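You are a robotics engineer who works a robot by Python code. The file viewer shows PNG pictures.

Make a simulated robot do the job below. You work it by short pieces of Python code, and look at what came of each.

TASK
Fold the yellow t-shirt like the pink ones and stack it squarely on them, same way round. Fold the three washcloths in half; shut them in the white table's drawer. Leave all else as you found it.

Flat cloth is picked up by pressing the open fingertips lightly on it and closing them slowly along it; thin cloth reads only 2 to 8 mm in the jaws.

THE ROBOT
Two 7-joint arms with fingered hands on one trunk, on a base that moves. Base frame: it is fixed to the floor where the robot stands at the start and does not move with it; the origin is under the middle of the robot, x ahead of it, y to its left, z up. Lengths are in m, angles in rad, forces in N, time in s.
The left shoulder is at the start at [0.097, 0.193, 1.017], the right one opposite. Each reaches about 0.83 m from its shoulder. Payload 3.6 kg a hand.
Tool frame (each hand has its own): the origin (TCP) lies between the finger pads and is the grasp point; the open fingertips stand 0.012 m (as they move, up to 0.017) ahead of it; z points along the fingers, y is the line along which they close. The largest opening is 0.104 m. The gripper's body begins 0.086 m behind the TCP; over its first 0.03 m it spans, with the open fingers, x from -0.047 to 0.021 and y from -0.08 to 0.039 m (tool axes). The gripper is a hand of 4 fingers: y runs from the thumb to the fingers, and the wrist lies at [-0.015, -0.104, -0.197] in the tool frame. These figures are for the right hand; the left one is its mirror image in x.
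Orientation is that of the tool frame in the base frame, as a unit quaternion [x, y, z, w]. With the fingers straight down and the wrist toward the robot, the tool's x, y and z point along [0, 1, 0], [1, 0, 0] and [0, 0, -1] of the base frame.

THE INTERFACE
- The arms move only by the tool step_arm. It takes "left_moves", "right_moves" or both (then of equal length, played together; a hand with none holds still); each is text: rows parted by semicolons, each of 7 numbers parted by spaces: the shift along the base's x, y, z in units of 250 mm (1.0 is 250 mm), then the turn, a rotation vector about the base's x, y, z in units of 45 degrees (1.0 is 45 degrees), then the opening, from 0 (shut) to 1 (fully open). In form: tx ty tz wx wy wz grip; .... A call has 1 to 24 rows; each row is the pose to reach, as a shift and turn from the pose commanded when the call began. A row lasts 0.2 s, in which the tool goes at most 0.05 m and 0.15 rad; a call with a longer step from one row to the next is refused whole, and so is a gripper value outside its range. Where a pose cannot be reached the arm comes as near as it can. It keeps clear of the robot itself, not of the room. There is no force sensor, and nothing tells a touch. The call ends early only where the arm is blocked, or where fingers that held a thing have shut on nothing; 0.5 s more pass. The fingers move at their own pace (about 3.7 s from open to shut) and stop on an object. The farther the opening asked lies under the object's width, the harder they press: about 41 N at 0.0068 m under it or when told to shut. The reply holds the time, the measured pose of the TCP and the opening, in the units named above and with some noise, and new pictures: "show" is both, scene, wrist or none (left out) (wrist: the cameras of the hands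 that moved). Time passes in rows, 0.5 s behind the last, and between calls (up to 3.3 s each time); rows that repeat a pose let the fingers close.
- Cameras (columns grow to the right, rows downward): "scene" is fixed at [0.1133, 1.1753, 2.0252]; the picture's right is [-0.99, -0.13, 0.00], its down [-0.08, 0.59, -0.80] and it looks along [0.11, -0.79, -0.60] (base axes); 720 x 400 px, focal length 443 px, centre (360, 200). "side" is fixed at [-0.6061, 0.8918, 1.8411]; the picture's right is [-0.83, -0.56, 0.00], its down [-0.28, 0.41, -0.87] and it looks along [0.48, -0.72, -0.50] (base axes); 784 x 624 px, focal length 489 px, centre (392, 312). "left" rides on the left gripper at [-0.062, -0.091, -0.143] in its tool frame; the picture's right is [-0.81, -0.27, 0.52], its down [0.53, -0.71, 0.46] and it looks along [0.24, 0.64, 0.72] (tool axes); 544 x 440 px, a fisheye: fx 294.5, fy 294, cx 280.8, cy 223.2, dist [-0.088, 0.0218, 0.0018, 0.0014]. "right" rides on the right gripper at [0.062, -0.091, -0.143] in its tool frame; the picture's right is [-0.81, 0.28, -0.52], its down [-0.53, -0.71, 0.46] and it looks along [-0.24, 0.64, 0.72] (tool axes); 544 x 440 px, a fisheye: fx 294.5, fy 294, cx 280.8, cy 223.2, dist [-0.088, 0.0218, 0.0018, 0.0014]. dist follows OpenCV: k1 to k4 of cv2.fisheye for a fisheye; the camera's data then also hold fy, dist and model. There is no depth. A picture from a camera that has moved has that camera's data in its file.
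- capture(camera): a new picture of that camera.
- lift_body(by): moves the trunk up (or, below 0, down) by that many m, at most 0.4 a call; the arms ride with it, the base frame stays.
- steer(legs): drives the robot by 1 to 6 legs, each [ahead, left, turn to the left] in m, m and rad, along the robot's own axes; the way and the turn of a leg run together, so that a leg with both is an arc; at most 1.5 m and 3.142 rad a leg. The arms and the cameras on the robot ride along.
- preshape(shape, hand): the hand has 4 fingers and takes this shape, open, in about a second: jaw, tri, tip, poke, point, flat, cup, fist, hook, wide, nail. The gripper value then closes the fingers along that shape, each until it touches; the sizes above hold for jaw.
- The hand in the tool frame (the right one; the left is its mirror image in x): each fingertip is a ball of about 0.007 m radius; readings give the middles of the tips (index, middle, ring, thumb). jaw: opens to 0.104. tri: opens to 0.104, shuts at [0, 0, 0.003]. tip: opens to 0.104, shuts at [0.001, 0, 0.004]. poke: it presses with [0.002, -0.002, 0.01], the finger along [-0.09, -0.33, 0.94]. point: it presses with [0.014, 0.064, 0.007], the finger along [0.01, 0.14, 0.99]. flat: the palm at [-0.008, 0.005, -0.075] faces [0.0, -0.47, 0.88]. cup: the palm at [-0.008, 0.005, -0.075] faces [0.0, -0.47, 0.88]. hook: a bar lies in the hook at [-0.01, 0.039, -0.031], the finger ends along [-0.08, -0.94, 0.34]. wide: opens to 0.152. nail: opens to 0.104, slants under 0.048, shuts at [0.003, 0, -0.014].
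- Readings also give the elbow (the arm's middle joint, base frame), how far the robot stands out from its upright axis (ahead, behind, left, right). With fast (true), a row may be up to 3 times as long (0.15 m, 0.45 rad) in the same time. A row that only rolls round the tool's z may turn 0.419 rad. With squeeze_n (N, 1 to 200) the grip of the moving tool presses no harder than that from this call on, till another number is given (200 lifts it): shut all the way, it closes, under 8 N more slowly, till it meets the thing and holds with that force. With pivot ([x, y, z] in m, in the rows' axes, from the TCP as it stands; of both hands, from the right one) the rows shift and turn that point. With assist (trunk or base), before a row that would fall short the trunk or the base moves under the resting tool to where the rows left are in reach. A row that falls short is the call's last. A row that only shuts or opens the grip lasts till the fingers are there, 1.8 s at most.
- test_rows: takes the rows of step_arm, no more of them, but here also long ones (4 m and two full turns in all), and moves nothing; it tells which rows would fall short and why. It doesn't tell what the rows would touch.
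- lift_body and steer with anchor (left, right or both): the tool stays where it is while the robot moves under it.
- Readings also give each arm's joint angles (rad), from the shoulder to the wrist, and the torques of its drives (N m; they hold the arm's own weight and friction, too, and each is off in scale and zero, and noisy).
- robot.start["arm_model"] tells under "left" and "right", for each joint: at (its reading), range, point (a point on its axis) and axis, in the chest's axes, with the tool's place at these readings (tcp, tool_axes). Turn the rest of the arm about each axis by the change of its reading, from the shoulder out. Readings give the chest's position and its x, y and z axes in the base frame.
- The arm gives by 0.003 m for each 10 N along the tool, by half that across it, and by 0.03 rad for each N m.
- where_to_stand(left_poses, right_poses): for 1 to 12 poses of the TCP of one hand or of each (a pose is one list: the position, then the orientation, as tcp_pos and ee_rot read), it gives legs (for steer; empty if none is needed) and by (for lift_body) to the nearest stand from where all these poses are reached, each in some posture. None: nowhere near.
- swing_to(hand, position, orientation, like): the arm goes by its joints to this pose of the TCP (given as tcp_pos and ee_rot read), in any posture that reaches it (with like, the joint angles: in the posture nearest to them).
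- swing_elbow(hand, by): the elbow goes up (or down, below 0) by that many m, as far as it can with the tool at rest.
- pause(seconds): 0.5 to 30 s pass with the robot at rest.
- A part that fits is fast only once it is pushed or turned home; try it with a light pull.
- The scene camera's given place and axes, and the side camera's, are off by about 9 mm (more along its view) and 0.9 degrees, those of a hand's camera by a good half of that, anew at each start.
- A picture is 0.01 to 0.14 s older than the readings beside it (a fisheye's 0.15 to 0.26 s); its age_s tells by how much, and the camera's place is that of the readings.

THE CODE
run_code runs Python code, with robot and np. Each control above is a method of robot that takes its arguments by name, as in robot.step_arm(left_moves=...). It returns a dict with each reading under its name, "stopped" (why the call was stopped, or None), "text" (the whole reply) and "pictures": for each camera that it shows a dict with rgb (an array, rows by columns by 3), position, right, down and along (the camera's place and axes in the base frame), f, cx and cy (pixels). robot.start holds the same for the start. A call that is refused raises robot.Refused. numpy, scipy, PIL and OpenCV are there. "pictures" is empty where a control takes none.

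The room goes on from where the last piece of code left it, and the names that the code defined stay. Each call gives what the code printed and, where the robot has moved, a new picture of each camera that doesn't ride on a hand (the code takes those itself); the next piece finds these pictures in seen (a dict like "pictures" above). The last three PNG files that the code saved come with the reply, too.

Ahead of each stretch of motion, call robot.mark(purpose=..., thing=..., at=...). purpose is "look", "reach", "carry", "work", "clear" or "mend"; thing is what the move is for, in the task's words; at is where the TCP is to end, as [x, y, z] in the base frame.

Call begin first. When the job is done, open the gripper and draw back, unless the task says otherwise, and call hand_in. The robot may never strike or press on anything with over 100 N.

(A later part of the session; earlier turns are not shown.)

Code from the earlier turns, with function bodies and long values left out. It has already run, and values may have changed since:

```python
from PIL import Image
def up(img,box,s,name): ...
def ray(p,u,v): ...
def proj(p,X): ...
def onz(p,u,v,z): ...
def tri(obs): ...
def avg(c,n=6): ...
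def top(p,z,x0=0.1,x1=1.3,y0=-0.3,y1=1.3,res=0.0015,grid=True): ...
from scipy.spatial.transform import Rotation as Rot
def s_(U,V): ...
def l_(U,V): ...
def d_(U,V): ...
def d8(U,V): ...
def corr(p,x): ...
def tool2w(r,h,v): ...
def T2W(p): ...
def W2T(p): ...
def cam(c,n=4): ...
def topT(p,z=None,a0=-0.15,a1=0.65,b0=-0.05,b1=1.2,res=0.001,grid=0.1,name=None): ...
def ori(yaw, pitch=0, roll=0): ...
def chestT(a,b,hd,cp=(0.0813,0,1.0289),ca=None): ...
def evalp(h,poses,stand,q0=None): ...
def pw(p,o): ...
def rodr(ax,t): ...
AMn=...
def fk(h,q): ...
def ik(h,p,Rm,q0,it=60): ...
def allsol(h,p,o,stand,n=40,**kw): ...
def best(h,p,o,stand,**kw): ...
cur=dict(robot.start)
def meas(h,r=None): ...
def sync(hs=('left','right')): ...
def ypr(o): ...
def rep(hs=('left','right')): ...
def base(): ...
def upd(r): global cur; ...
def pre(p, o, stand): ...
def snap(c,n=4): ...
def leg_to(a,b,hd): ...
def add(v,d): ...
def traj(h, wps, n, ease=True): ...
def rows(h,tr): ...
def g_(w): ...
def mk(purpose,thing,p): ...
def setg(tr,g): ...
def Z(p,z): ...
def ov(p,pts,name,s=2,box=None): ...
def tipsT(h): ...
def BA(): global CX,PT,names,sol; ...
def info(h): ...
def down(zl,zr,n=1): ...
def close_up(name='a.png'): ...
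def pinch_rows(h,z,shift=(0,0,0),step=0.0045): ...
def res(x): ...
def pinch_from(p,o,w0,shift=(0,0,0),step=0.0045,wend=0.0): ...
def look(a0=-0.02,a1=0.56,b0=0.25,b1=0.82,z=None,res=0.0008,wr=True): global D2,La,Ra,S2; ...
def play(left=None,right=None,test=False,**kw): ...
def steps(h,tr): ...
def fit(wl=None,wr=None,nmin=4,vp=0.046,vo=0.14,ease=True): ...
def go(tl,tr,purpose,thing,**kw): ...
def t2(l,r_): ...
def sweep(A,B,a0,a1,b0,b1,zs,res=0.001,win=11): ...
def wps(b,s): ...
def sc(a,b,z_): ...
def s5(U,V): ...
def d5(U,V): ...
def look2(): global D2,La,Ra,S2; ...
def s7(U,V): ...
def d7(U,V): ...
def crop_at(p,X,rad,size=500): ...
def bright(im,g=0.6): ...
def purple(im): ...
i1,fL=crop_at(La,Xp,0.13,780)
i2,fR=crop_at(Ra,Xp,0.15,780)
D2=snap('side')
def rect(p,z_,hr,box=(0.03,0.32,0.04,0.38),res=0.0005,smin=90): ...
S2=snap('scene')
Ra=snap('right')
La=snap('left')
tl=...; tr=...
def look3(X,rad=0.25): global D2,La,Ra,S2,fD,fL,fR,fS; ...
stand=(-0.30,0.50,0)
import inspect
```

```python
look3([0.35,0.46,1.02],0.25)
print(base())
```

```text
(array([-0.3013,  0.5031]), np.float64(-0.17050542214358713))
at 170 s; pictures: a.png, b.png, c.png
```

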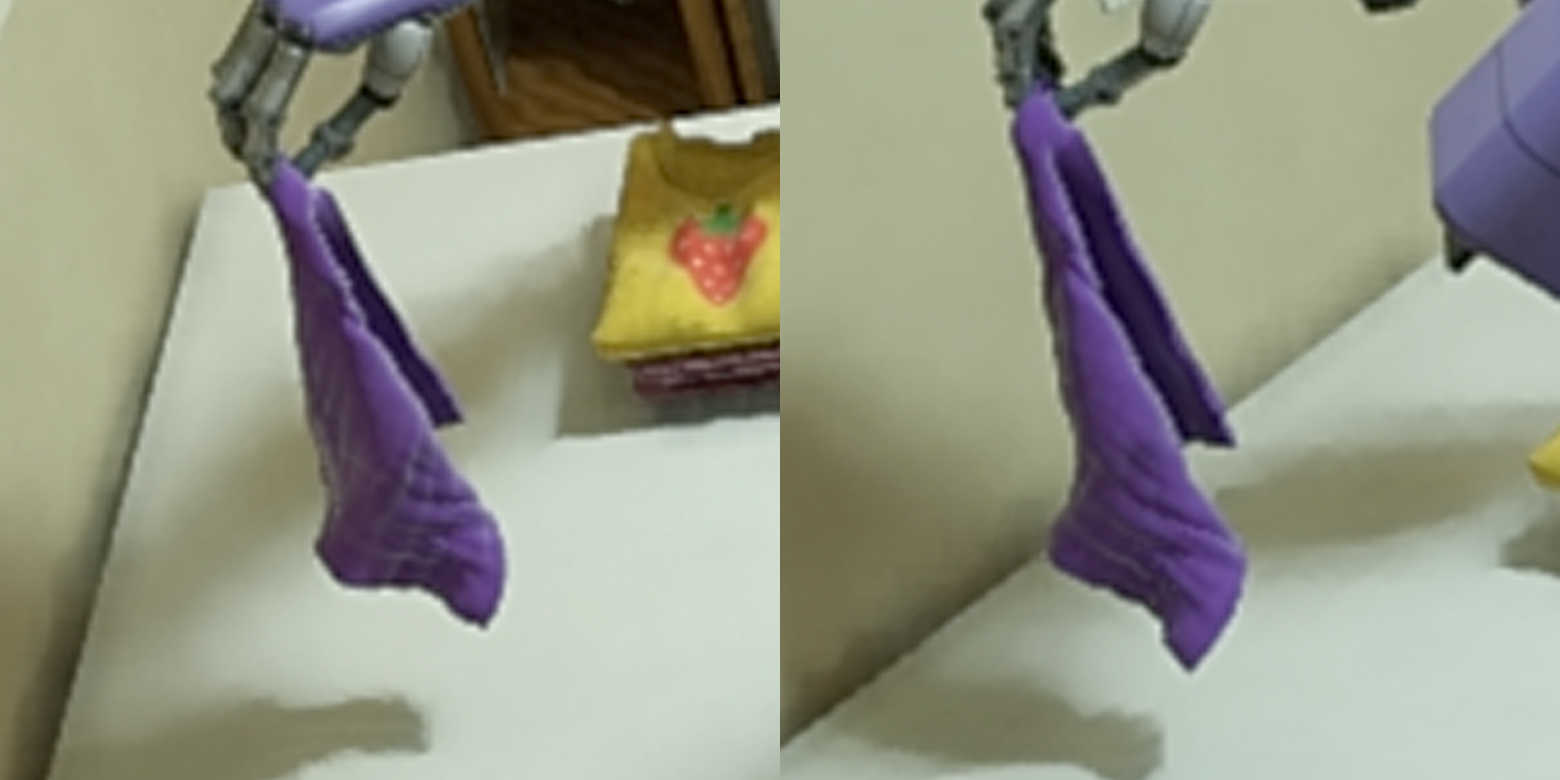

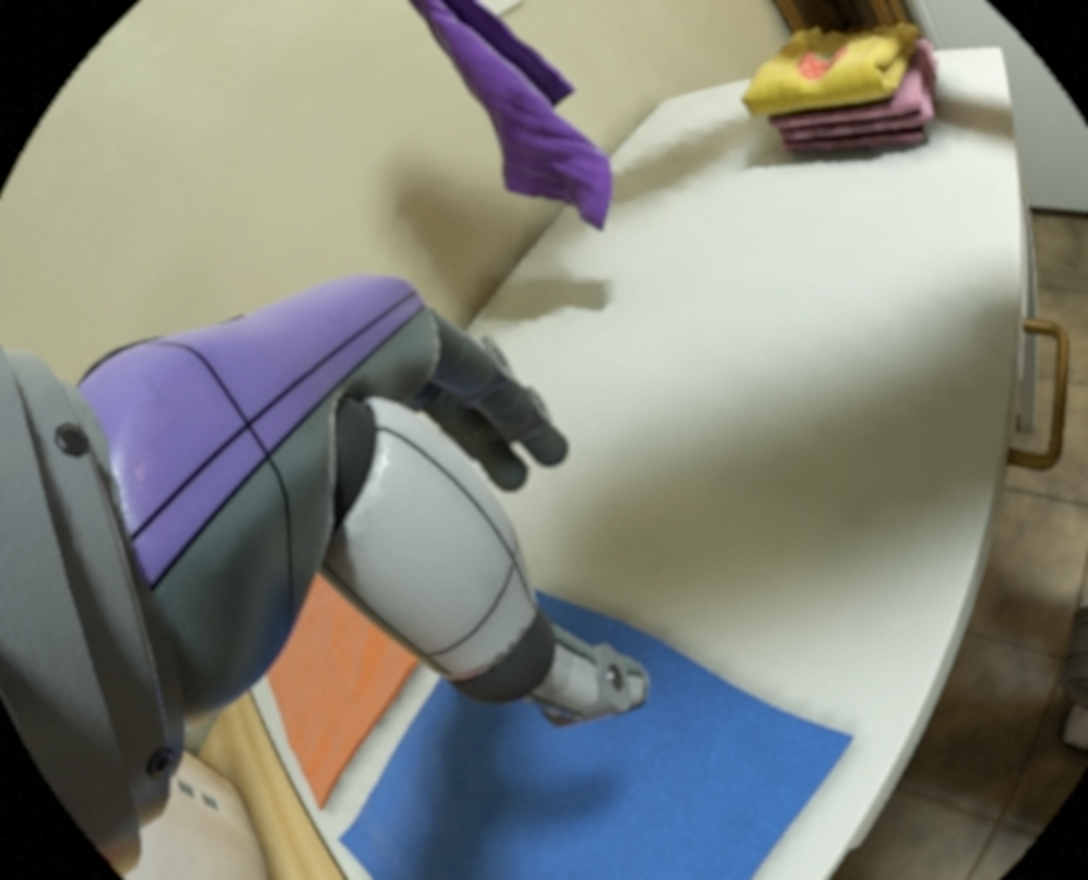

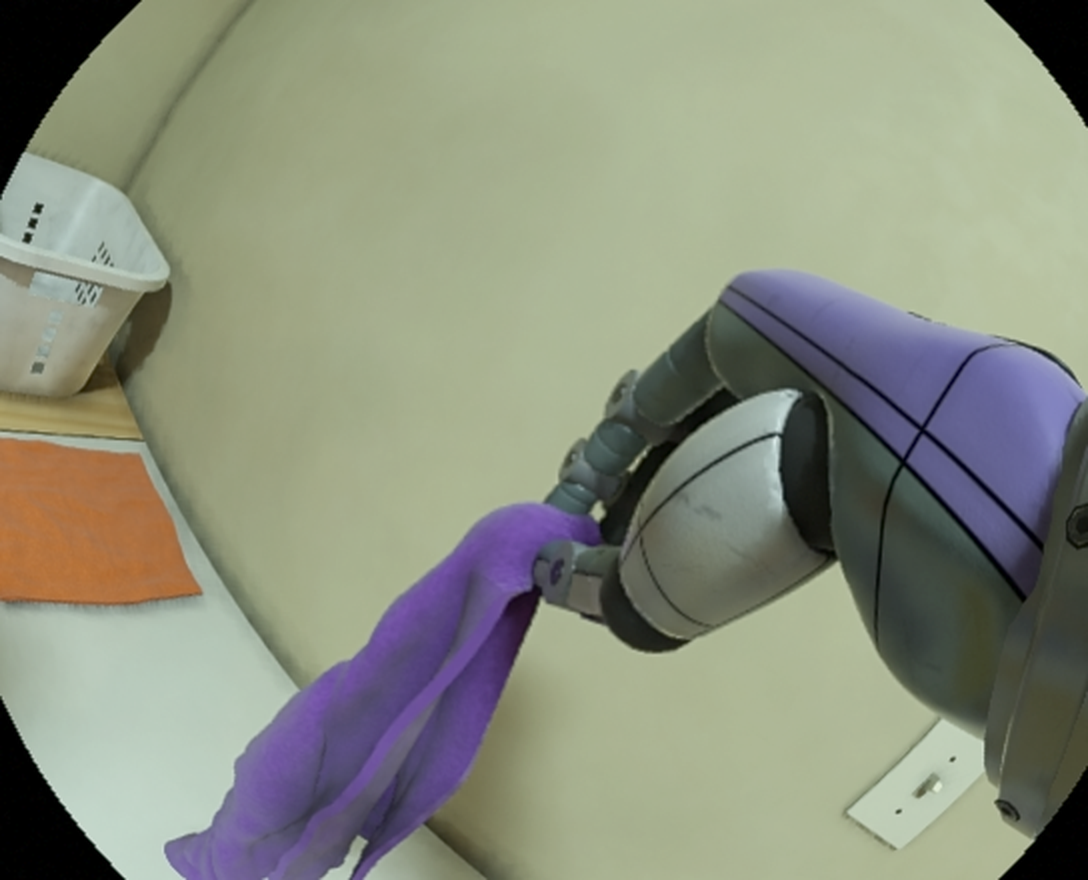

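```python
def T3(obs):
    X,e=tri(obs); return W2T(X).round(3),e
print('adj',T3([fS(465,422),fD(1236-780,445),(La,574/2,91/2)]))
print('bot',T3([fS(487,628),fD(1190-780,671),(La,601/2,228/2)]))
print('lbulge',T3([fS(317,548),fD(1050-780,555),(La,507/2,188/2)]))
print('rbulge',T3([fS(500,530),fD(1245-780,555),(La,610/2,160/2)]))
print('top',T3([fS(283,165),fD(1040-780,90)]))
print(tipsT('right'))
up(bright(La['rgb'],0.6),(180,0,330,130),7,'b.png')
up(bright(Ra['rgb'],0.6),(60,230,320,440),4,'c.png')
```

```text
adj (array([0.314, 0.466, 0.992]), [0.0014, 0.0023, 0.0013])
bot (array([0.32 , 0.533, 0.887]), [0.0011, 0.0009, 0.0006])
lbulge (array([0.403, 0.518, 0.947]), [0.0101, 0.0058, 0.0054])
rbulge (array([0.307, 0.491, 0.929]), [0.006, 0.0069, 0.0013])
top (array([0.354, 0.471, 1.21 ]), [0.0013, 0.0013])
[array([0.3598, 0.4767, 1.2051]), array([0.3664, 0.4607, 1.2039]), array([0.3716, 0.4438, 1.2038]), array([0.3482, 0.4648, 1.1961])]
at 170 s; pictures: b.png, c.png
```

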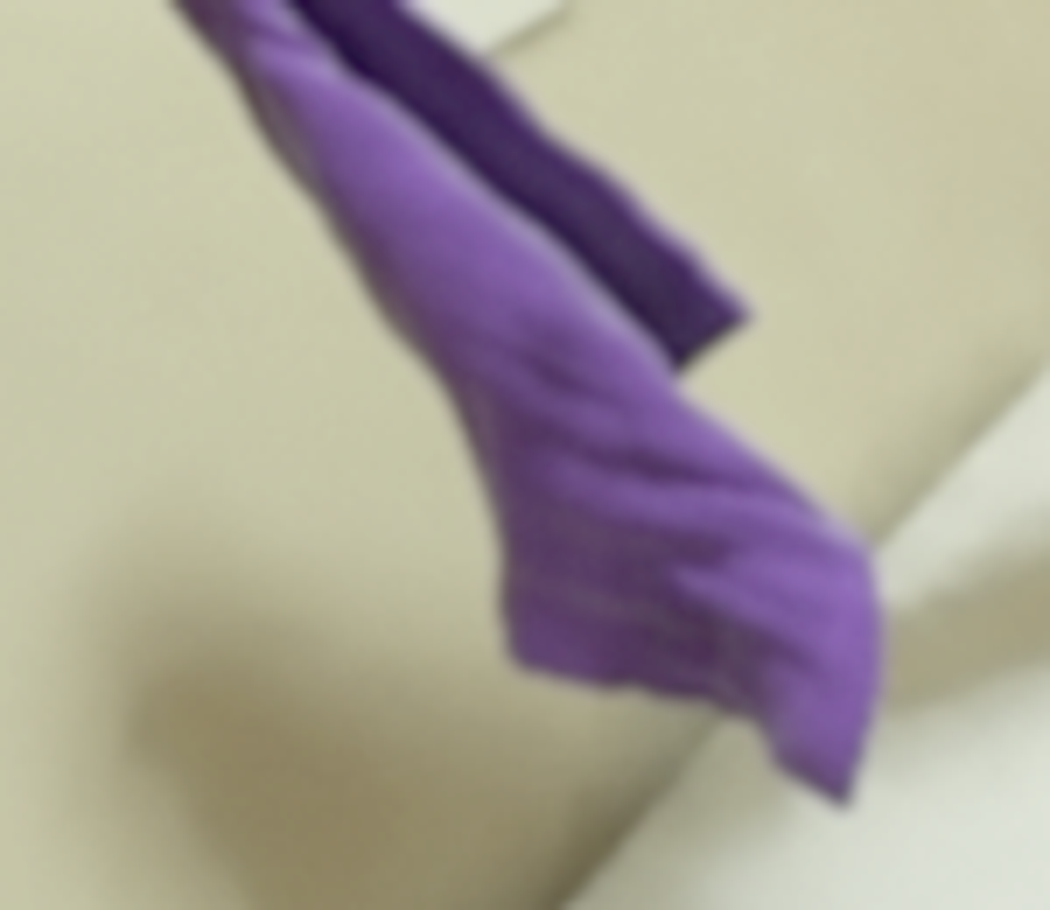

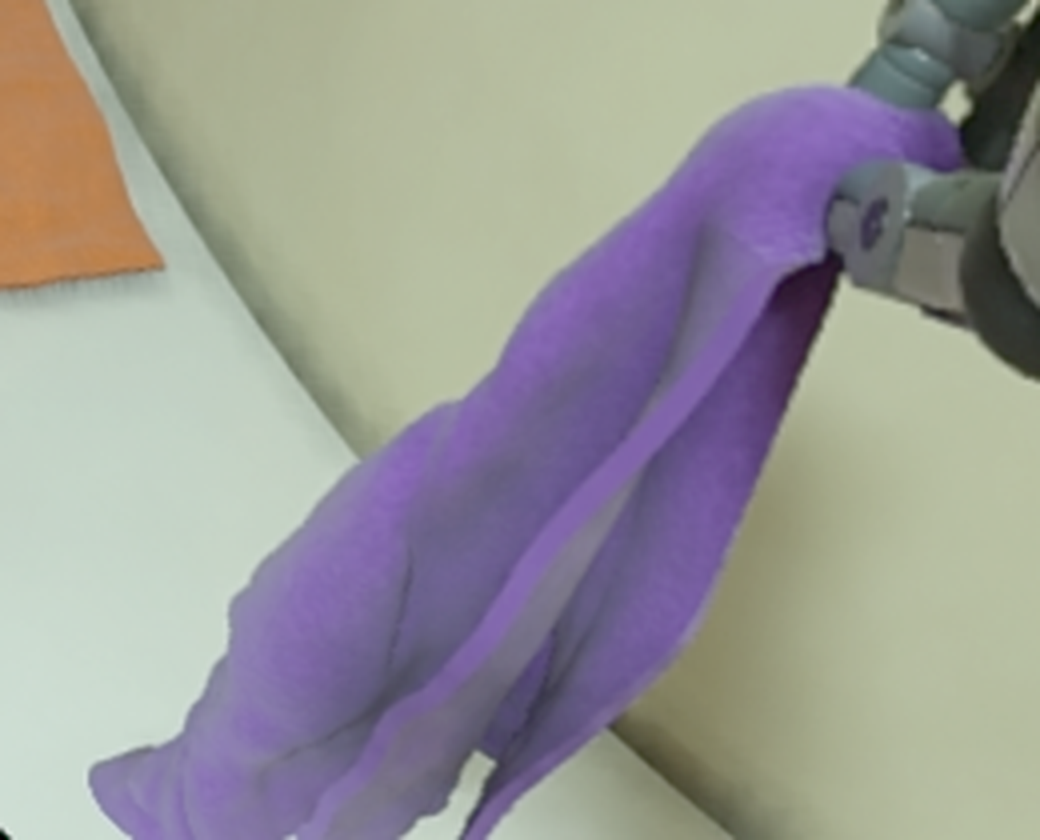

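```python
ADJ=np.array([0.314,0.466,0.992])
for nm,p in (('R',Ra),('L',La),('S',S2),('D',D2)): print(nm,proj(p,T2W(ADJ)).round(1), W2T(p['position']).round(3))
# lower edge of flap: intersection of planes through each view
def plane(o1,o2):
    a,d1=ray(*o1);_,d2=ray(*o2);n=np.cross(d1,d2);return n/np.linalg.norm(n)
ns=[plane(fS(465,422),fS(436,428)),plane(fD(1236-780,445),fD(1185-780,440)),plane((La,180+752/7,318/7),(La,180+680/7,373/7))]
u,s,vt=np.linalg.svd(np.array(ns)); d=vt[-1]; print(s,W2T(T2W([0,0,0])+d).round(2))
print(AMn['left']['lo'].round(2),AMn['left']['hi'].round(2))
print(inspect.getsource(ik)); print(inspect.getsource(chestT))
for st in ((-0.301,0.503,0),):
  for psi in (70,50,30,10):
    for roll in (-90,-70,-50):
        for P in ([0.30,0.53,1.0],[0.36,0.55,1.0]):
            print(psi,roll,P,best('left',P,ori(psi,0,roll),st))
for y in (10,-10,-30,-45):
    print(y,best('right',[0.35,0.5,1.2],ori(y,38),(-0.301,0.503,0)))
```

```text
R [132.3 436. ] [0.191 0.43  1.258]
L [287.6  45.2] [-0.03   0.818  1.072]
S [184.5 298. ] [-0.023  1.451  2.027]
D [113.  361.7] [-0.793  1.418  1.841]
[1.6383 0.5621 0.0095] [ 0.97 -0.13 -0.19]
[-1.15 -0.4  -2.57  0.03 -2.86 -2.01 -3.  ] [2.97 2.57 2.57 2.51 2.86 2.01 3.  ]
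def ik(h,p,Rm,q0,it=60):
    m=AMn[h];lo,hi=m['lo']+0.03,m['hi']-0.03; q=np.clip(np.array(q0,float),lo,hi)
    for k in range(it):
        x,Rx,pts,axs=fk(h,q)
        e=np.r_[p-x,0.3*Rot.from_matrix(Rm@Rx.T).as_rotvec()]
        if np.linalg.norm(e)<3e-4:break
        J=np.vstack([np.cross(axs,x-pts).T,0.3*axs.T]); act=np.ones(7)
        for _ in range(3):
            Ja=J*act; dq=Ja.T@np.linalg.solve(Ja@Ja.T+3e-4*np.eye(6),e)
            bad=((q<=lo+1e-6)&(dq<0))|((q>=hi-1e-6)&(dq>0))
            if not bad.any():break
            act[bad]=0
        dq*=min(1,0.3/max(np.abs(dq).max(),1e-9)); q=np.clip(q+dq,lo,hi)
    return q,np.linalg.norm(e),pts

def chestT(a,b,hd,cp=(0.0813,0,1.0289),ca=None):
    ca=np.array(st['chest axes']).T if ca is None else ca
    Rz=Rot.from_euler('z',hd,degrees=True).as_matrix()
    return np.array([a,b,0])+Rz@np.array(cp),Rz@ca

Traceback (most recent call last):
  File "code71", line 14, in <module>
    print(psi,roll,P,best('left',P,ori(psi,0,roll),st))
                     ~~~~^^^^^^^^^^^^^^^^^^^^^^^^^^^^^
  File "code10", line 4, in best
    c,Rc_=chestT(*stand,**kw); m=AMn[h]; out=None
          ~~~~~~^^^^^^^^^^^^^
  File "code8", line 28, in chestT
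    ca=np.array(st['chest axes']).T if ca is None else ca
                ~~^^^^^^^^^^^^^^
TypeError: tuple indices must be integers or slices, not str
at 170 s; pictures: none, as the robot has not moved
```

```python
st=robot.start
print(st['chest axes'],cur['chest axes'])
SD=(-0.301,0.503,0)
for psi in (70,50,30,10):
    for roll in (-90,-70,-50):
        for P_ in ([0.30,0.53,1.0],[0.36,0.55,1.0]):
            print(psi,roll,P_,best('left',P_,ori(psi,0,roll),SD))
for y_ in (10,-10,-30,-45):
    print(y_,best('right',[0.35,0.5,1.2],ori(y_,38),SD))
```

```text
[[0.7981, 0.0, -0.6025], [0.0, 1.0, 0.0], [0.6025, 0.0, 0.7981]] [[0.7532, 0.2598, -0.6043], [-0.326, 0.9454, 0.0], [0.5713, 0.197, 0.7967]]
70 -90 [0.3, 0.53, 1.0] (-0.65, array([ 1.2 , -0.06, -0.7 ,  2.12, -0.88, -1.47,  2.18]), array([-0.02,  0.66,  0.77]))
70 -90 [0.36, 0.55, 1.0] (-0.47, array([ 1.41,  0.13, -0.74,  1.95, -0.67, -1.48,  2.4 ]), array([0.03, 0.72, 0.81]))
70 -70 [0.3, 0.53, 1.0] (-0.94, array([ 1.52,  0.01, -0.75,  2.09, -0.54, -1.95,  2.03]), array([0.05, 0.68, 0.83]))
70 -70 [0.36, 0.55, 1.0] (0.15, array([ 2.12,  0.41, -1.34,  1.91,  0.21, -1.86,  2.78]), array([0.09, 0.8 , 0.99]))
70 -50 [0.3, 0.53, 1.0] (0.06, array([ 2.51,  0.35, -1.56,  1.92,  0.87, -1.94,  2.9 ]), array([0.09, 0.77, 1.1 ]))
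70 -50 [0.36, 0.55, 1.0] (0.2, array([ 2.45,  0.37, -1.54,  1.74,  0.77, -1.81,  2.73]), array([0.09, 0.78, 1.09]))
50 -90 [0.3, 0.53, 1.0] (-0.74, array([ 1.07, -0.05, -0.43,  2.25, -0.38, -1.17,  1.87]), array([-0.05,  0.67,  0.74]))
50 -90 [0.36, 0.55, 1.0] (-0.54, array([ 1.25,  0.16, -0.46,  2.05, -0.27, -1.1 ,  2.09]), array([-0.01,  0.73,  0.78]))
50 -70 [0.3, 0.53, 1.0] (0.29, array([ 1.94,  0.58, -1.14,  2.23,  0.24, -1.67,  2.58]), array([0.07, 0.84, 0.95]))
50 -70 [0.36, 0.55, 1.0] (0.48, array([ 1.95,  0.61, -1.13,  2.03,  0.26, -1.45,  2.52]), array([0.06, 0.85, 0.96]))
50 -50 [0.3, 0.53, 1.0] (0.35, array([ 2.51,  0.57, -1.56,  2.07,  0.84, -1.6 ,  2.66]), array([0.06, 0.84, 1.1 ]))
50 -50 [0.36, 0.55, 1.0] (0.48, array([ 2.33,  0.57, -1.39,  1.86,  0.73, -1.53,  2.42]), array([0.07, 0.84, 1.05]))
30 -90 [0.3, 0.53, 1.0] (-0.29, array([ 2.9 ,  0.58, -2.54,  2.21,  2.83,  1.07,  0.88]), array([0.02, 0.85, 1.17]))
30 -90 [0.36, 0.55, 1.0] (0.03, array([ 2.66,  0.74, -2.25,  1.99,  2.83,  0.81,  0.65]), array([0.03, 0.89, 1.11]))
30 -70 [0.3, 0.53, 1.0] (0.31, array([ 2.16,  0.86, -1.37,  2.2 ,  0.48, -1.05,  2.58]), array([0.02, 0.91, 1.01]))
30 -70 [0.36, 0.55, 1.0] (0.54, array([ 2.03,  0.81, -1.22,  1.97,  0.55, -0.92,  2.35]), array([0.03, 0.9 , 0.98]))
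30 -50 [0.3, 0.53, 1.0] (0.44, array([ 1.93,  0.59, -0.88,  2.07,  0.71, -1.55,  1.97]), array([0.06, 0.85, 0.96]))
30 -50 [0.36, 0.55, 1.0] (0.67, array([ 2.07,  0.65, -1.06,  1.84,  0.8 , -1.3 ,  1.92]), array([0.06, 0.86, 0.99]))
10 -90 [0.3, 0.53, 1.0] (0.42, array([ 2.52,  0.93, -2.05,  2.02,  2.45,  0.41,  0.8 ]), array([-0.  ,  0.93,  1.06]))
10 -90 [0.36, 0.55, 1.0] (0.65, array([ 2.32,  0.89, -1.81,  1.75,  2.15,  0.19,  1.04]), array([0.01, 0.92, 1.03]))
10 -70 [0.3, 0.53, 1.0] (0.5, array([ 1.93,  0.91, -1.09,  2.02,  0.97, -0.67,  1.89]), array([0.  , 0.93, 0.97]))
10 -70 [0.36, 0.55, 1.0] (0.77, array([ 1.88,  0.8 , -0.98,  1.75,  1.19, -0.66,  1.54]), array([0.02, 0.9 , 0.95]))
10 -50 [0.3, 0.53, 1.0] (0.57, array([ 1.97,  0.73, -0.91,  1.95,  1.07, -1.17,  1.6 ]), array([0.04, 0.89, 0.97]))
10 -50 [0.36, 0.55, 1.0] (0.83, array([ 2.11,  0.73, -1.1 ,  1.68,  1.22, -0.99,  1.44]), array([0.05, 0.88, 1.  ]))
10 (0.42, array([ 2.54,  0.36, -1.09,  1.55,  0.78, -1.41,  0.91]), array([0.08, 0.22, 1.13]))
-10 (0.31, array([ 2.62,  0.19, -1.2 ,  1.43,  0.61, -1.69,  1.11]), array([0.08, 0.28, 1.15]))
-30 (0.17, array([ 2.79, -0.01, -1.47,  1.13,  0.7 , -1.84,  1.31]), array([0.06, 0.34, 1.19]))
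-45 (0.11, array([ 2.83, -0.24, -1.59,  0.72,  0.71, -1.89,  1.31]), array([0.04, 0.41, 1.19]))
at 170 s; pictures: none, as the robot has not moved
```

```python
oLg=ori(35,0,-65)
Gp=np.array([0.345,0.512,1.012])
pre=Gp-0.075*oLg.as_matrix()[:,2]
print(pre,best('left',pre,oLg,SD),best('left',Gp,oLg,SD))
tl,tr=fit([(0.5,[0.19,0.70,1.02],ori(0,5,-32),g_(0.058)),(1,pre,oLg,g_(0.045))],[(0.8,[0.36,0.50,1.20],ori(-7,38),0),(1,[0.36,0.50,1.20],ori(-7,38),0)],nmin=14)
print(len(tl))
a=dict(left_moves=rows('left',tl),right_moves=rows('right',tr)); t=robot.test_rows(**a)['text']; print(t)
if 'every row' in t:
    mk('reach','purple washcloth',pre); play(tl,tr); rep()
```

```text
[0.306  0.5677 1.0437] (0.35, array([ 2.44,  0.91, -1.49,  2.16,  0.73, -1.11,  2.52]), array([0.01, 0.92, 1.07])) (0.52, array([ 2.14,  0.66, -1.26,  2.  ,  0.55, -1.21,  2.42]), array([0.06, 0.87, 1.  ]))
15
every row is in reach
left fingertips at the last pose, as now bent (base frame): [[0.746, 0.481, 1.047], [0.74, 0.485, 1.032], [0.732, 0.492, 1.019], [0.693, 0.414, 1.042]]
right fingertips at the last pose, as now bent (base frame): [[0.801, 0.413, 1.205], [0.801, 0.396, 1.203], [0.8, 0.378, 1.204], [0.785, 0.405, 1.195]]
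t 173.7 stopped None
left [0.3056 0.5678 1.0441] ypr [ 34.9  -0.2 -65.2] err [-0.4  0.2  0.4] w 0.0452 el [0.02 0.92 1.01] q [ 2.16  0.87 -1.14  2.17  0.71 -1.25  2.36]
right [0.3598 0.5015 1.2004] ypr [-6.9 38.3  0.1] err [-0.2  1.5  0.4] w 0.009 el [0.07 0.26 1.17] q [ 2.71  0.23 -1.32  1.41  0.73 -1.57  1.15]
at 174 s; pictures: scene, side
```

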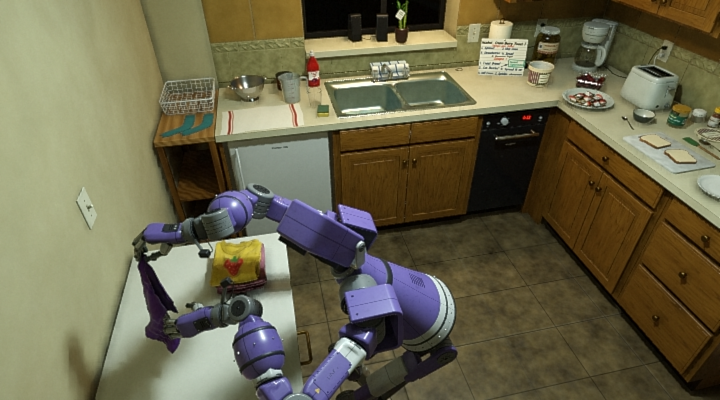

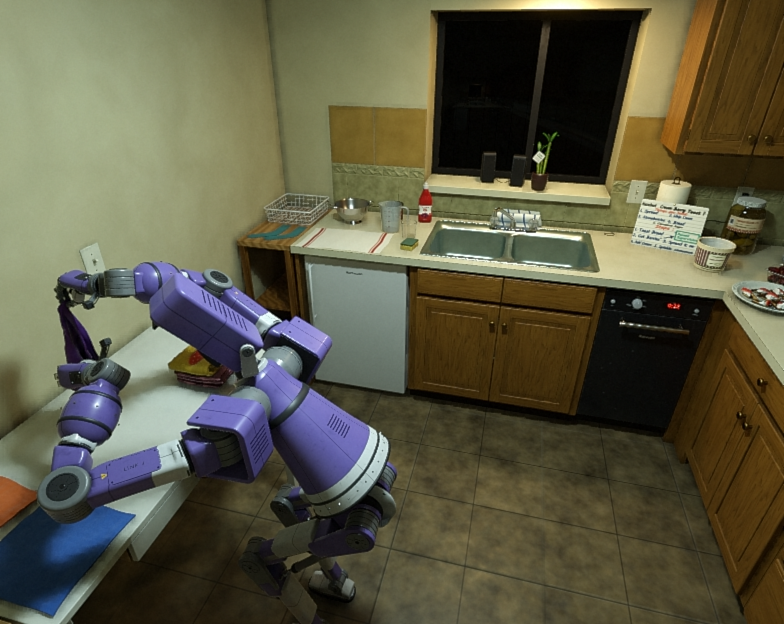

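```python
look3([0.35,0.51,1.04],0.2)
```

```text
at 174 s; pictures: a.png, b.png, c.png
```

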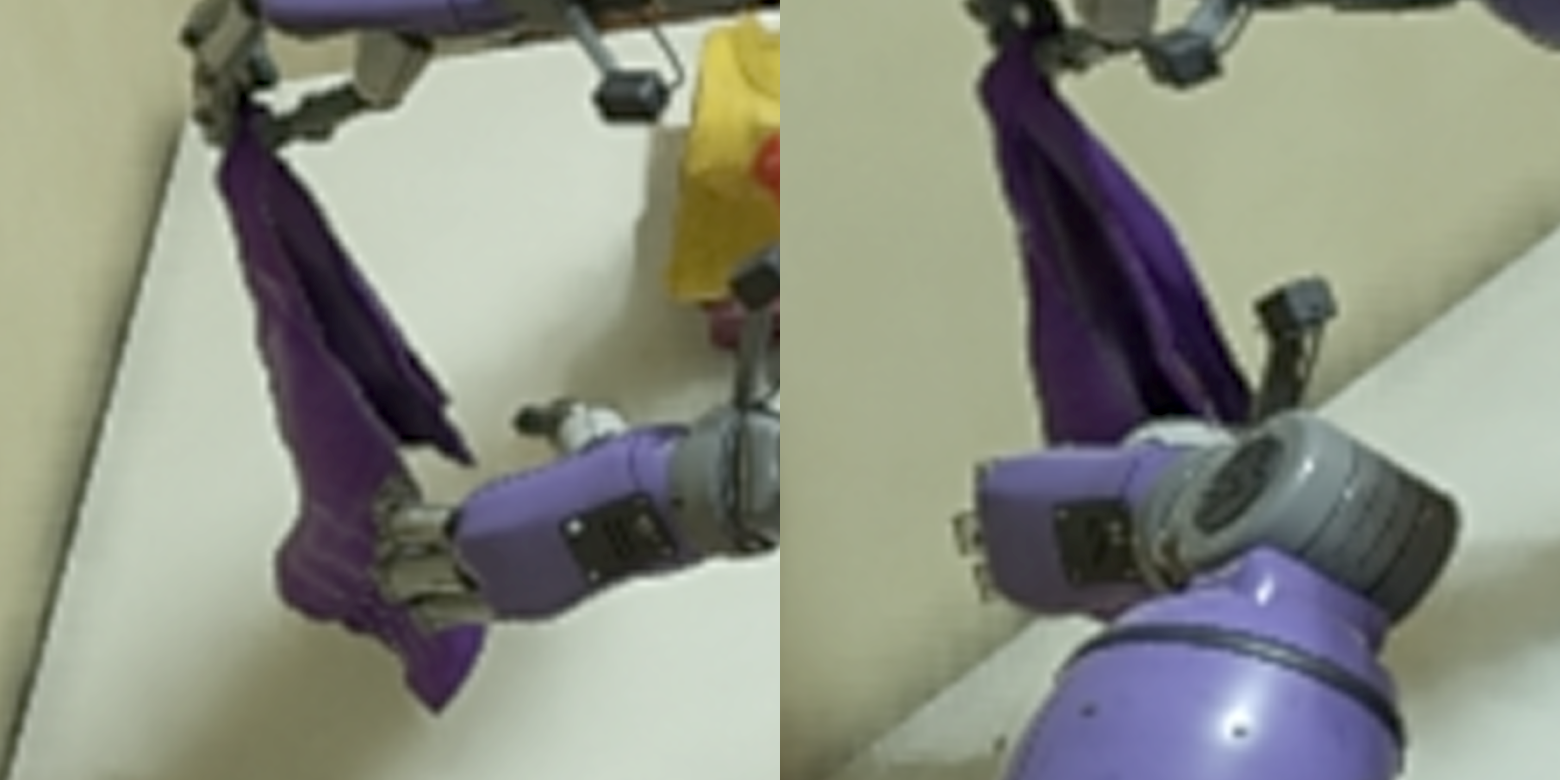

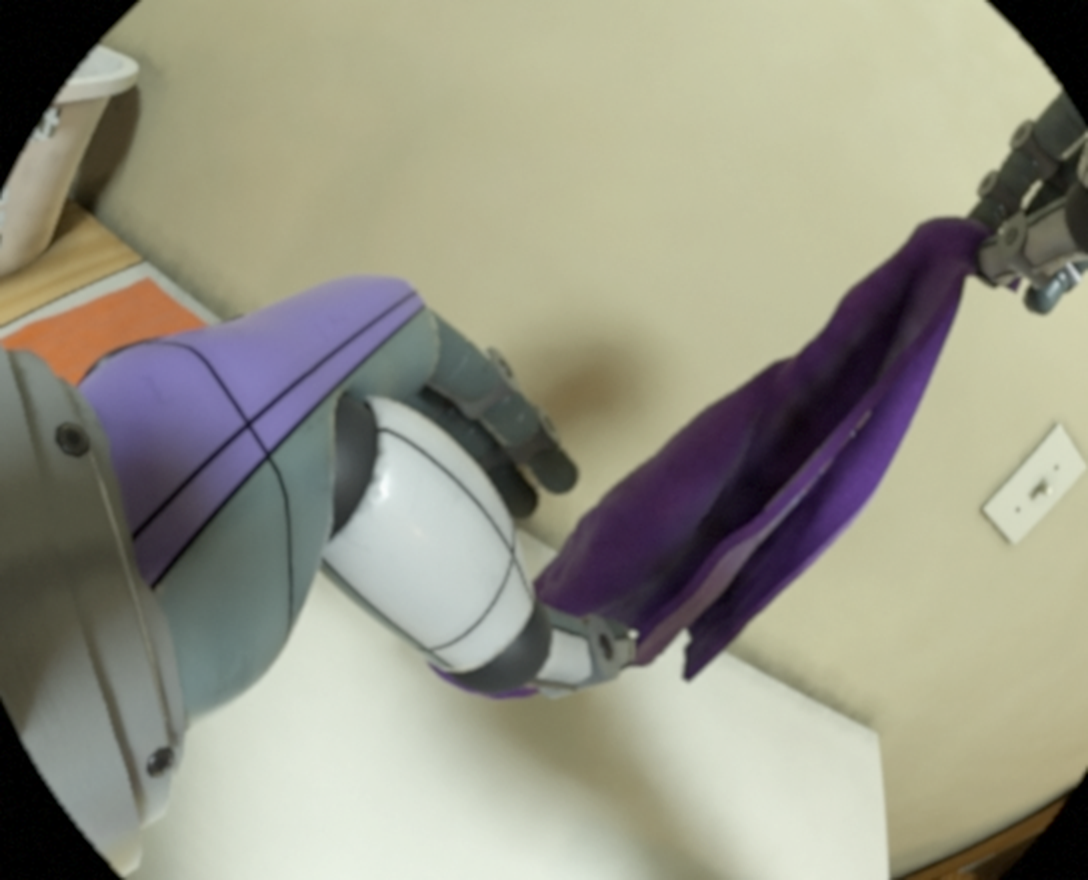

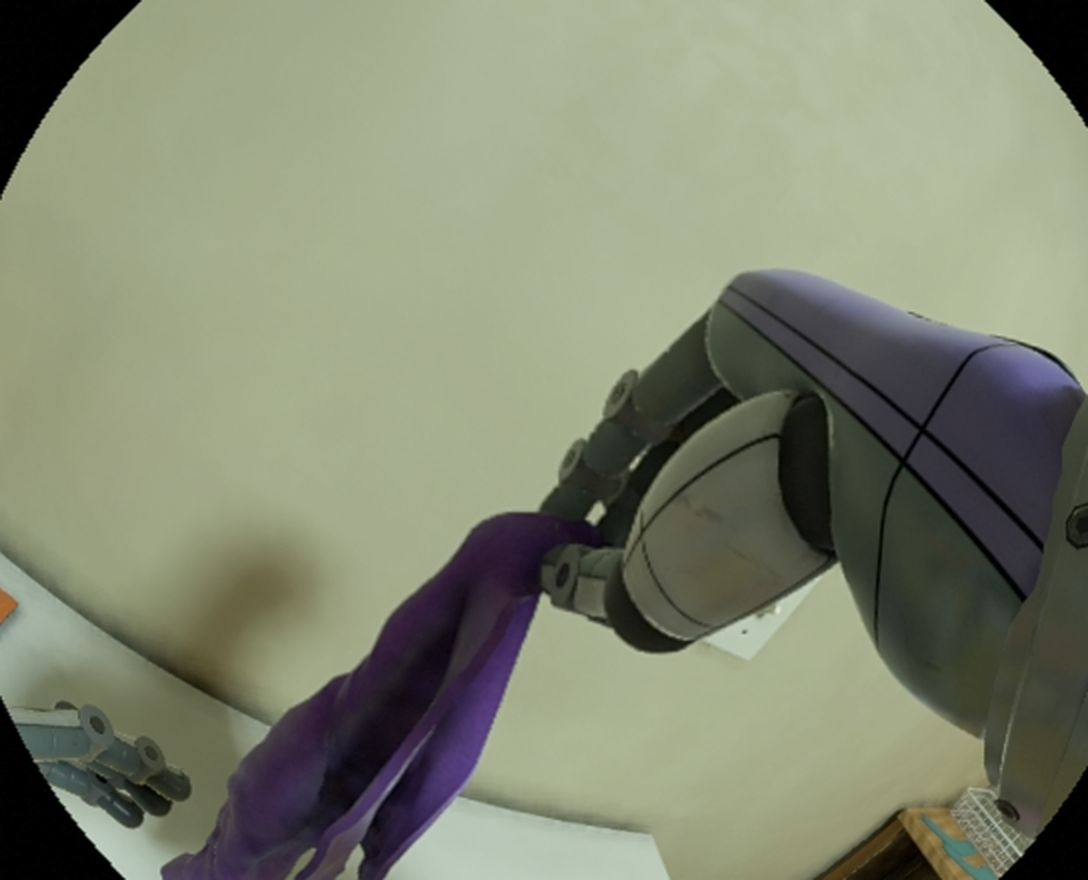

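```python
print('c1',T3([fS(473,465),(La,642/2,665/2)]), T3([fS(473,465),(Ra,300/2,885/2)]))
print('c2',T3([fS(450,402),(La,688/2,680/2)]))
print('exp',np.array([0.36,0.5015,1.2])+Rot.from_euler('z',-40,degrees=True).apply([-0.039,0.001,-0.208]))
print(np.round(tipsT('left'),3))
up(bright(La['rgb'],0.5),(250,170,460,370),5,'b.png')
up(bright(Ra['rgb'],0.5),(60,280,270,440),5,'c.png')
```

```text
c1 (array([0.327, 0.512, 0.989]), [0.0044, 0.0044]) (array([0.333, 0.507, 0.98 ]), [0.0043, 0.0043])
c2 (array([0.338, 0.48 , 0.99 ]), [0.0027, 0.0027])
exp [0.3308 0.5273 0.992 ]
[[0.334 0.58  1.048]
 [0.329 0.586 1.033]
 [0.325 0.595 1.018]
 [0.282 0.549 1.043]]
at 174 s; pictures: b.png, c.png
```

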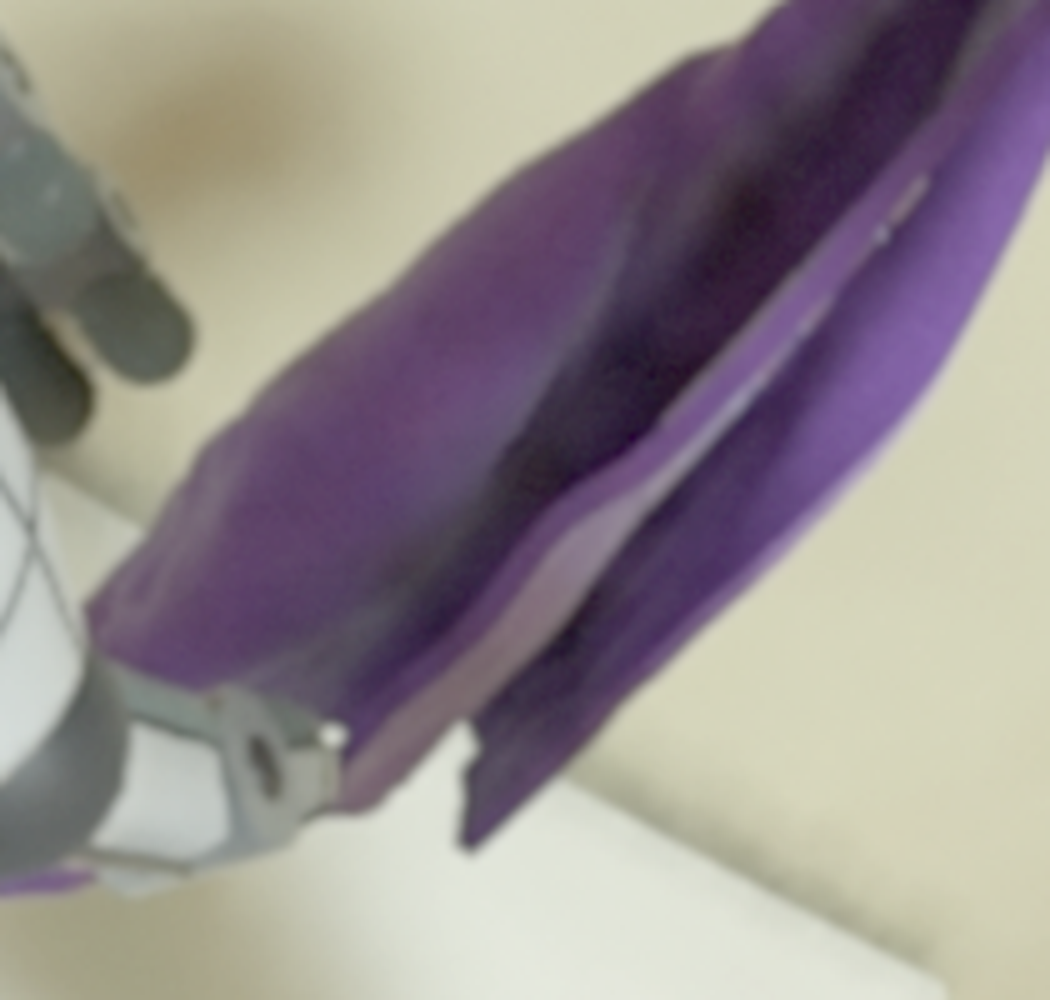

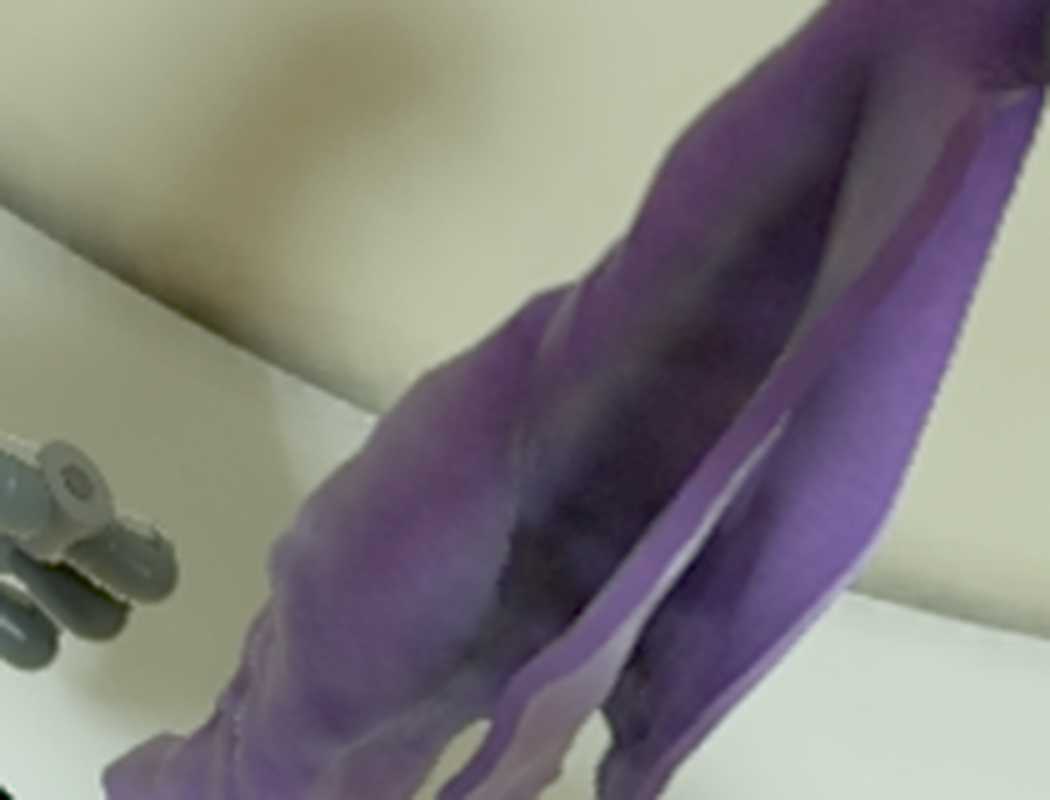

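```python
old=(La,Ra)
upd(robot.pause(seconds=1.5))
look3([0.35,0.51,1.04],0.2)
up(bright(La['rgb'],0.5),(250,170,460,370),5,'b.png')
up(bright(Ra['rgb'],0.5),(60,280,270,440),5,'c.png')
print(np.abs(La['rgb'].astype(float)-old[0]['rgb']).mean())
```

```text
1.6806929590017825
at 176 s; pictures: scene, side, a.png, b.png, c.png
```

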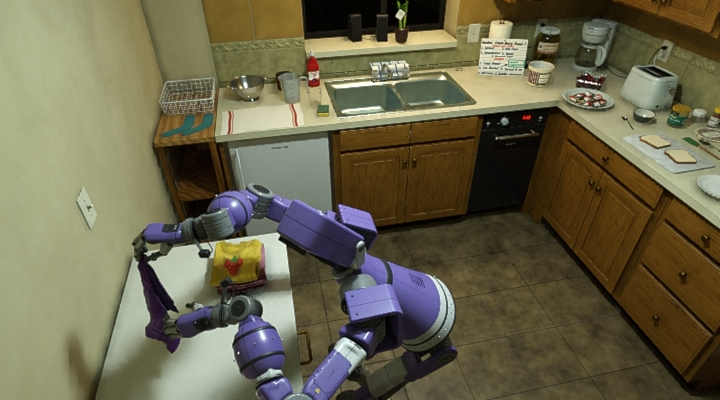

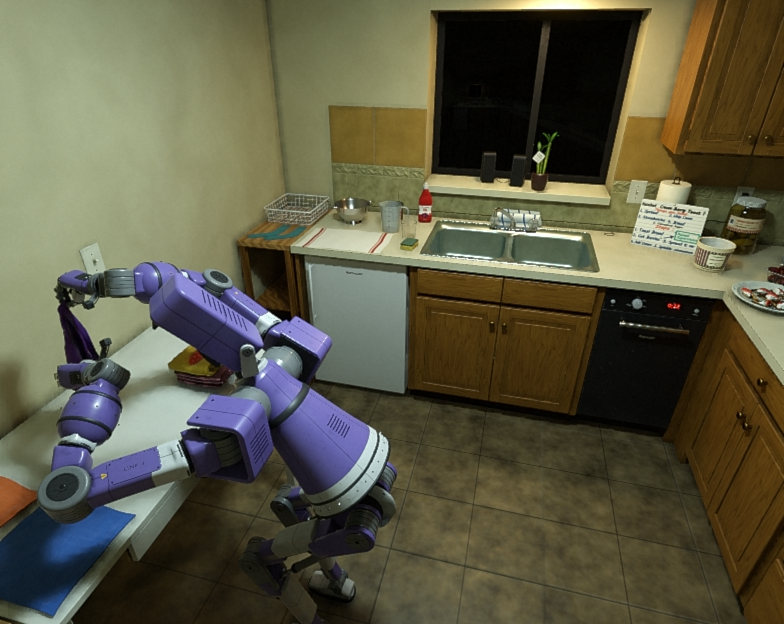

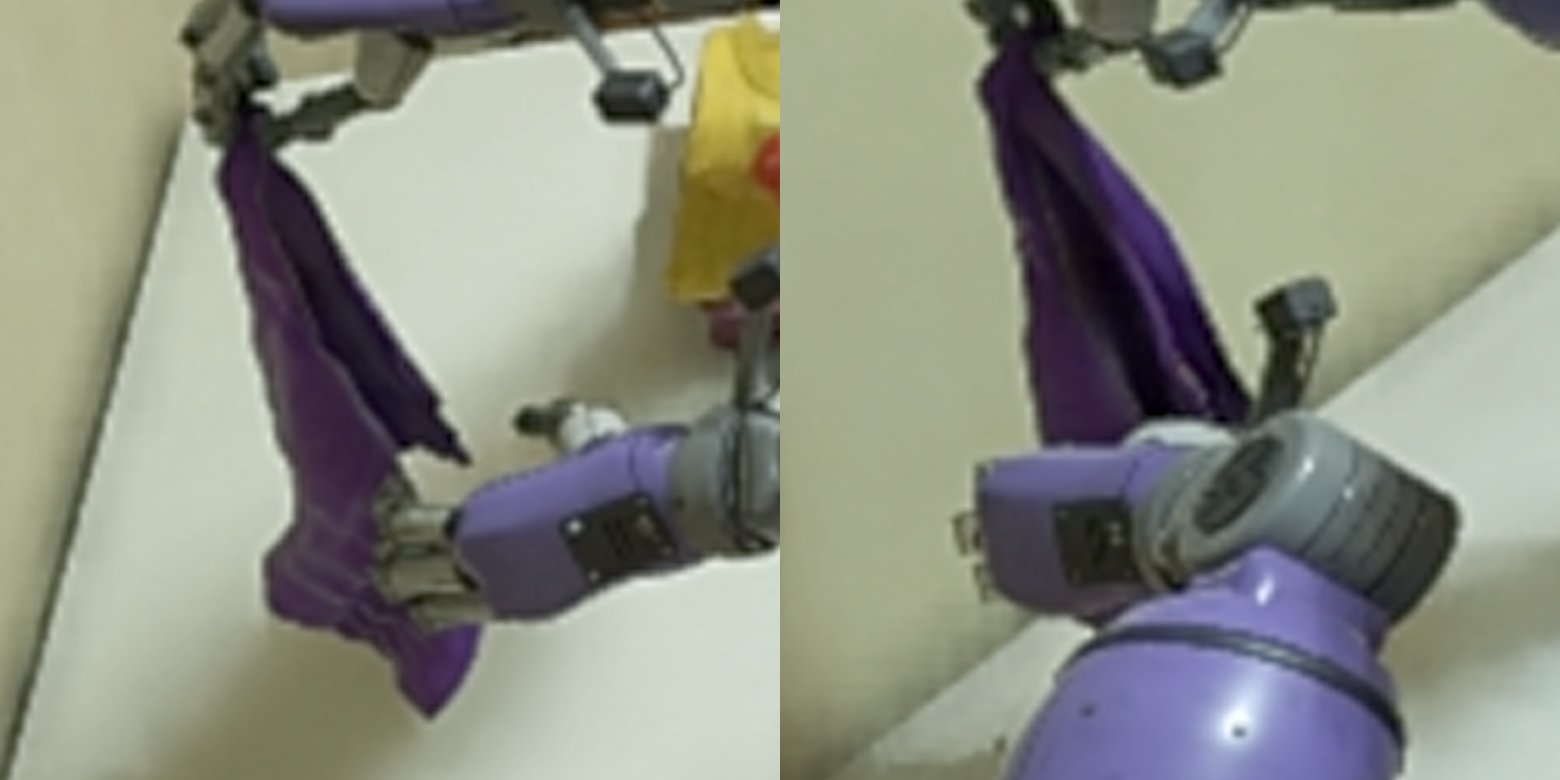

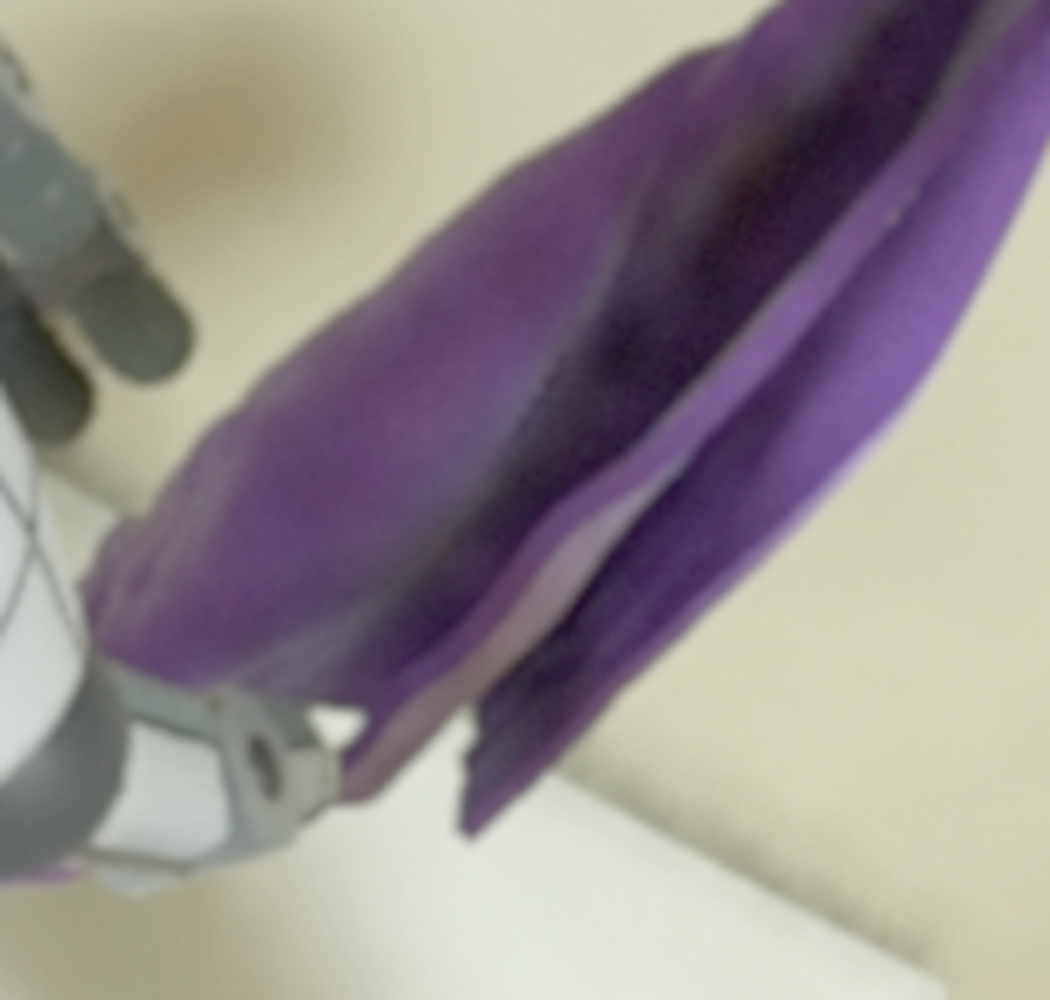

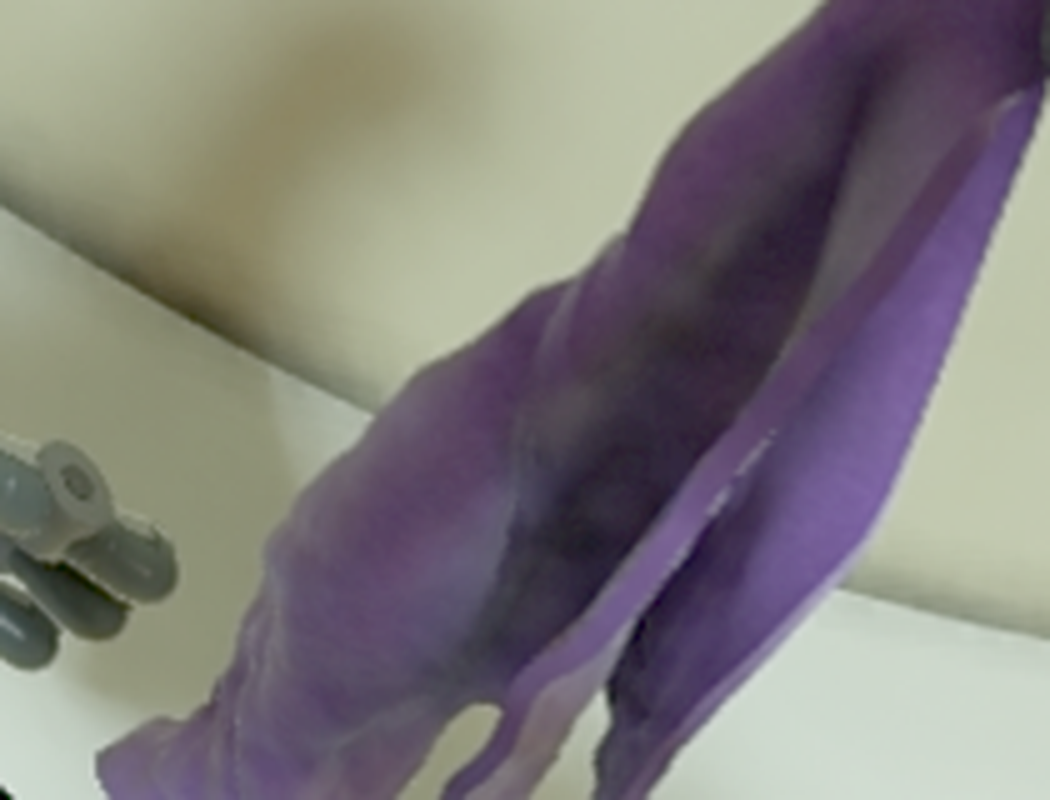

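```python
fLa=lambda U,V:(La,250+U/5,170+V/5); fRa=lambda U,V:(Ra,60+U/5,280+V/5)
print('camL',W2T(La['position']).round(3))
print('c1',T3([fS(470,463),fLa(325,800)]))
print('kink',T3([fLa(570,515),fRa(530,685)]),T3([fLa(570,515),fRa(530,685),fD(1165-780,355)]))
print('c2',T3([fS(442,403),fLa(468,838)]))
print('notch',T3([fLa(365,712),fRa(490,703)]))
print('ridge top',T3([fLa(690,50),fRa(540,290)]))
print('valley',T3([fLa(500,470),fRa(505,570)]))
def onplane(obs,z):
    return W2T(onz(*obs,z)).round(3)
for z in (0.985,1.0,1.01,1.03):
    print(z,'c1 S',onplane(fS(470,463),z),'L',onplane(fLa(325,800),z),'flap edge L',onplane(fLa(450,660),z),'ridge edge L',onplane(fLa(380,610),z))
```

```text
camL [0.174 0.603 1.152]
c1 (array([0.326, 0.517, 0.992]), [0.0016, 0.0016])
kink (array([0.334, 0.518, 1.057]), [0.0037, 0.0037]) (array([0.331, 0.52 , 1.064]), [0.0051, 0.0043, 0.0046])
c2 (array([0.342, 0.48 , 0.989]), [0.0032, 0.0032])
notch (array([0.376, 0.497, 0.97 ]), [0.0014, 0.0014])
ridge top (array([0.372, 0.538, 1.11 ]), [0.0031, 0.0031])
valley (array([0.371, 0.516, 1.036]), [0.0024, 0.0024])
0.985 c1 S [0.328 0.512 0.985] L [0.335 0.511 0.985] flap edge L [0.385 0.489 0.985] ridge edge L [0.387 0.507 0.985]
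1.0 c1 S [0.323 0.526 1.   ] L [0.32  0.519 1.   ] flap edge L [0.366 0.5   1.   ] ridge edge L [0.368 0.516 1.   ]
1.01 c1 S [0.319 0.535 1.01 ] L [0.311 0.525 1.01 ] flap edge L [0.354 0.506 1.01 ] ridge edge L [0.355 0.522 1.01 ]
1.03 c1 S [0.313 0.553 1.03 ] L [0.292 0.536 1.03 ] flap edge L [0.329 0.52  1.03 ] ridge edge L [0.33  0.533 1.03 ]
at 176 s; pictures: none, as the robot has not moved
```

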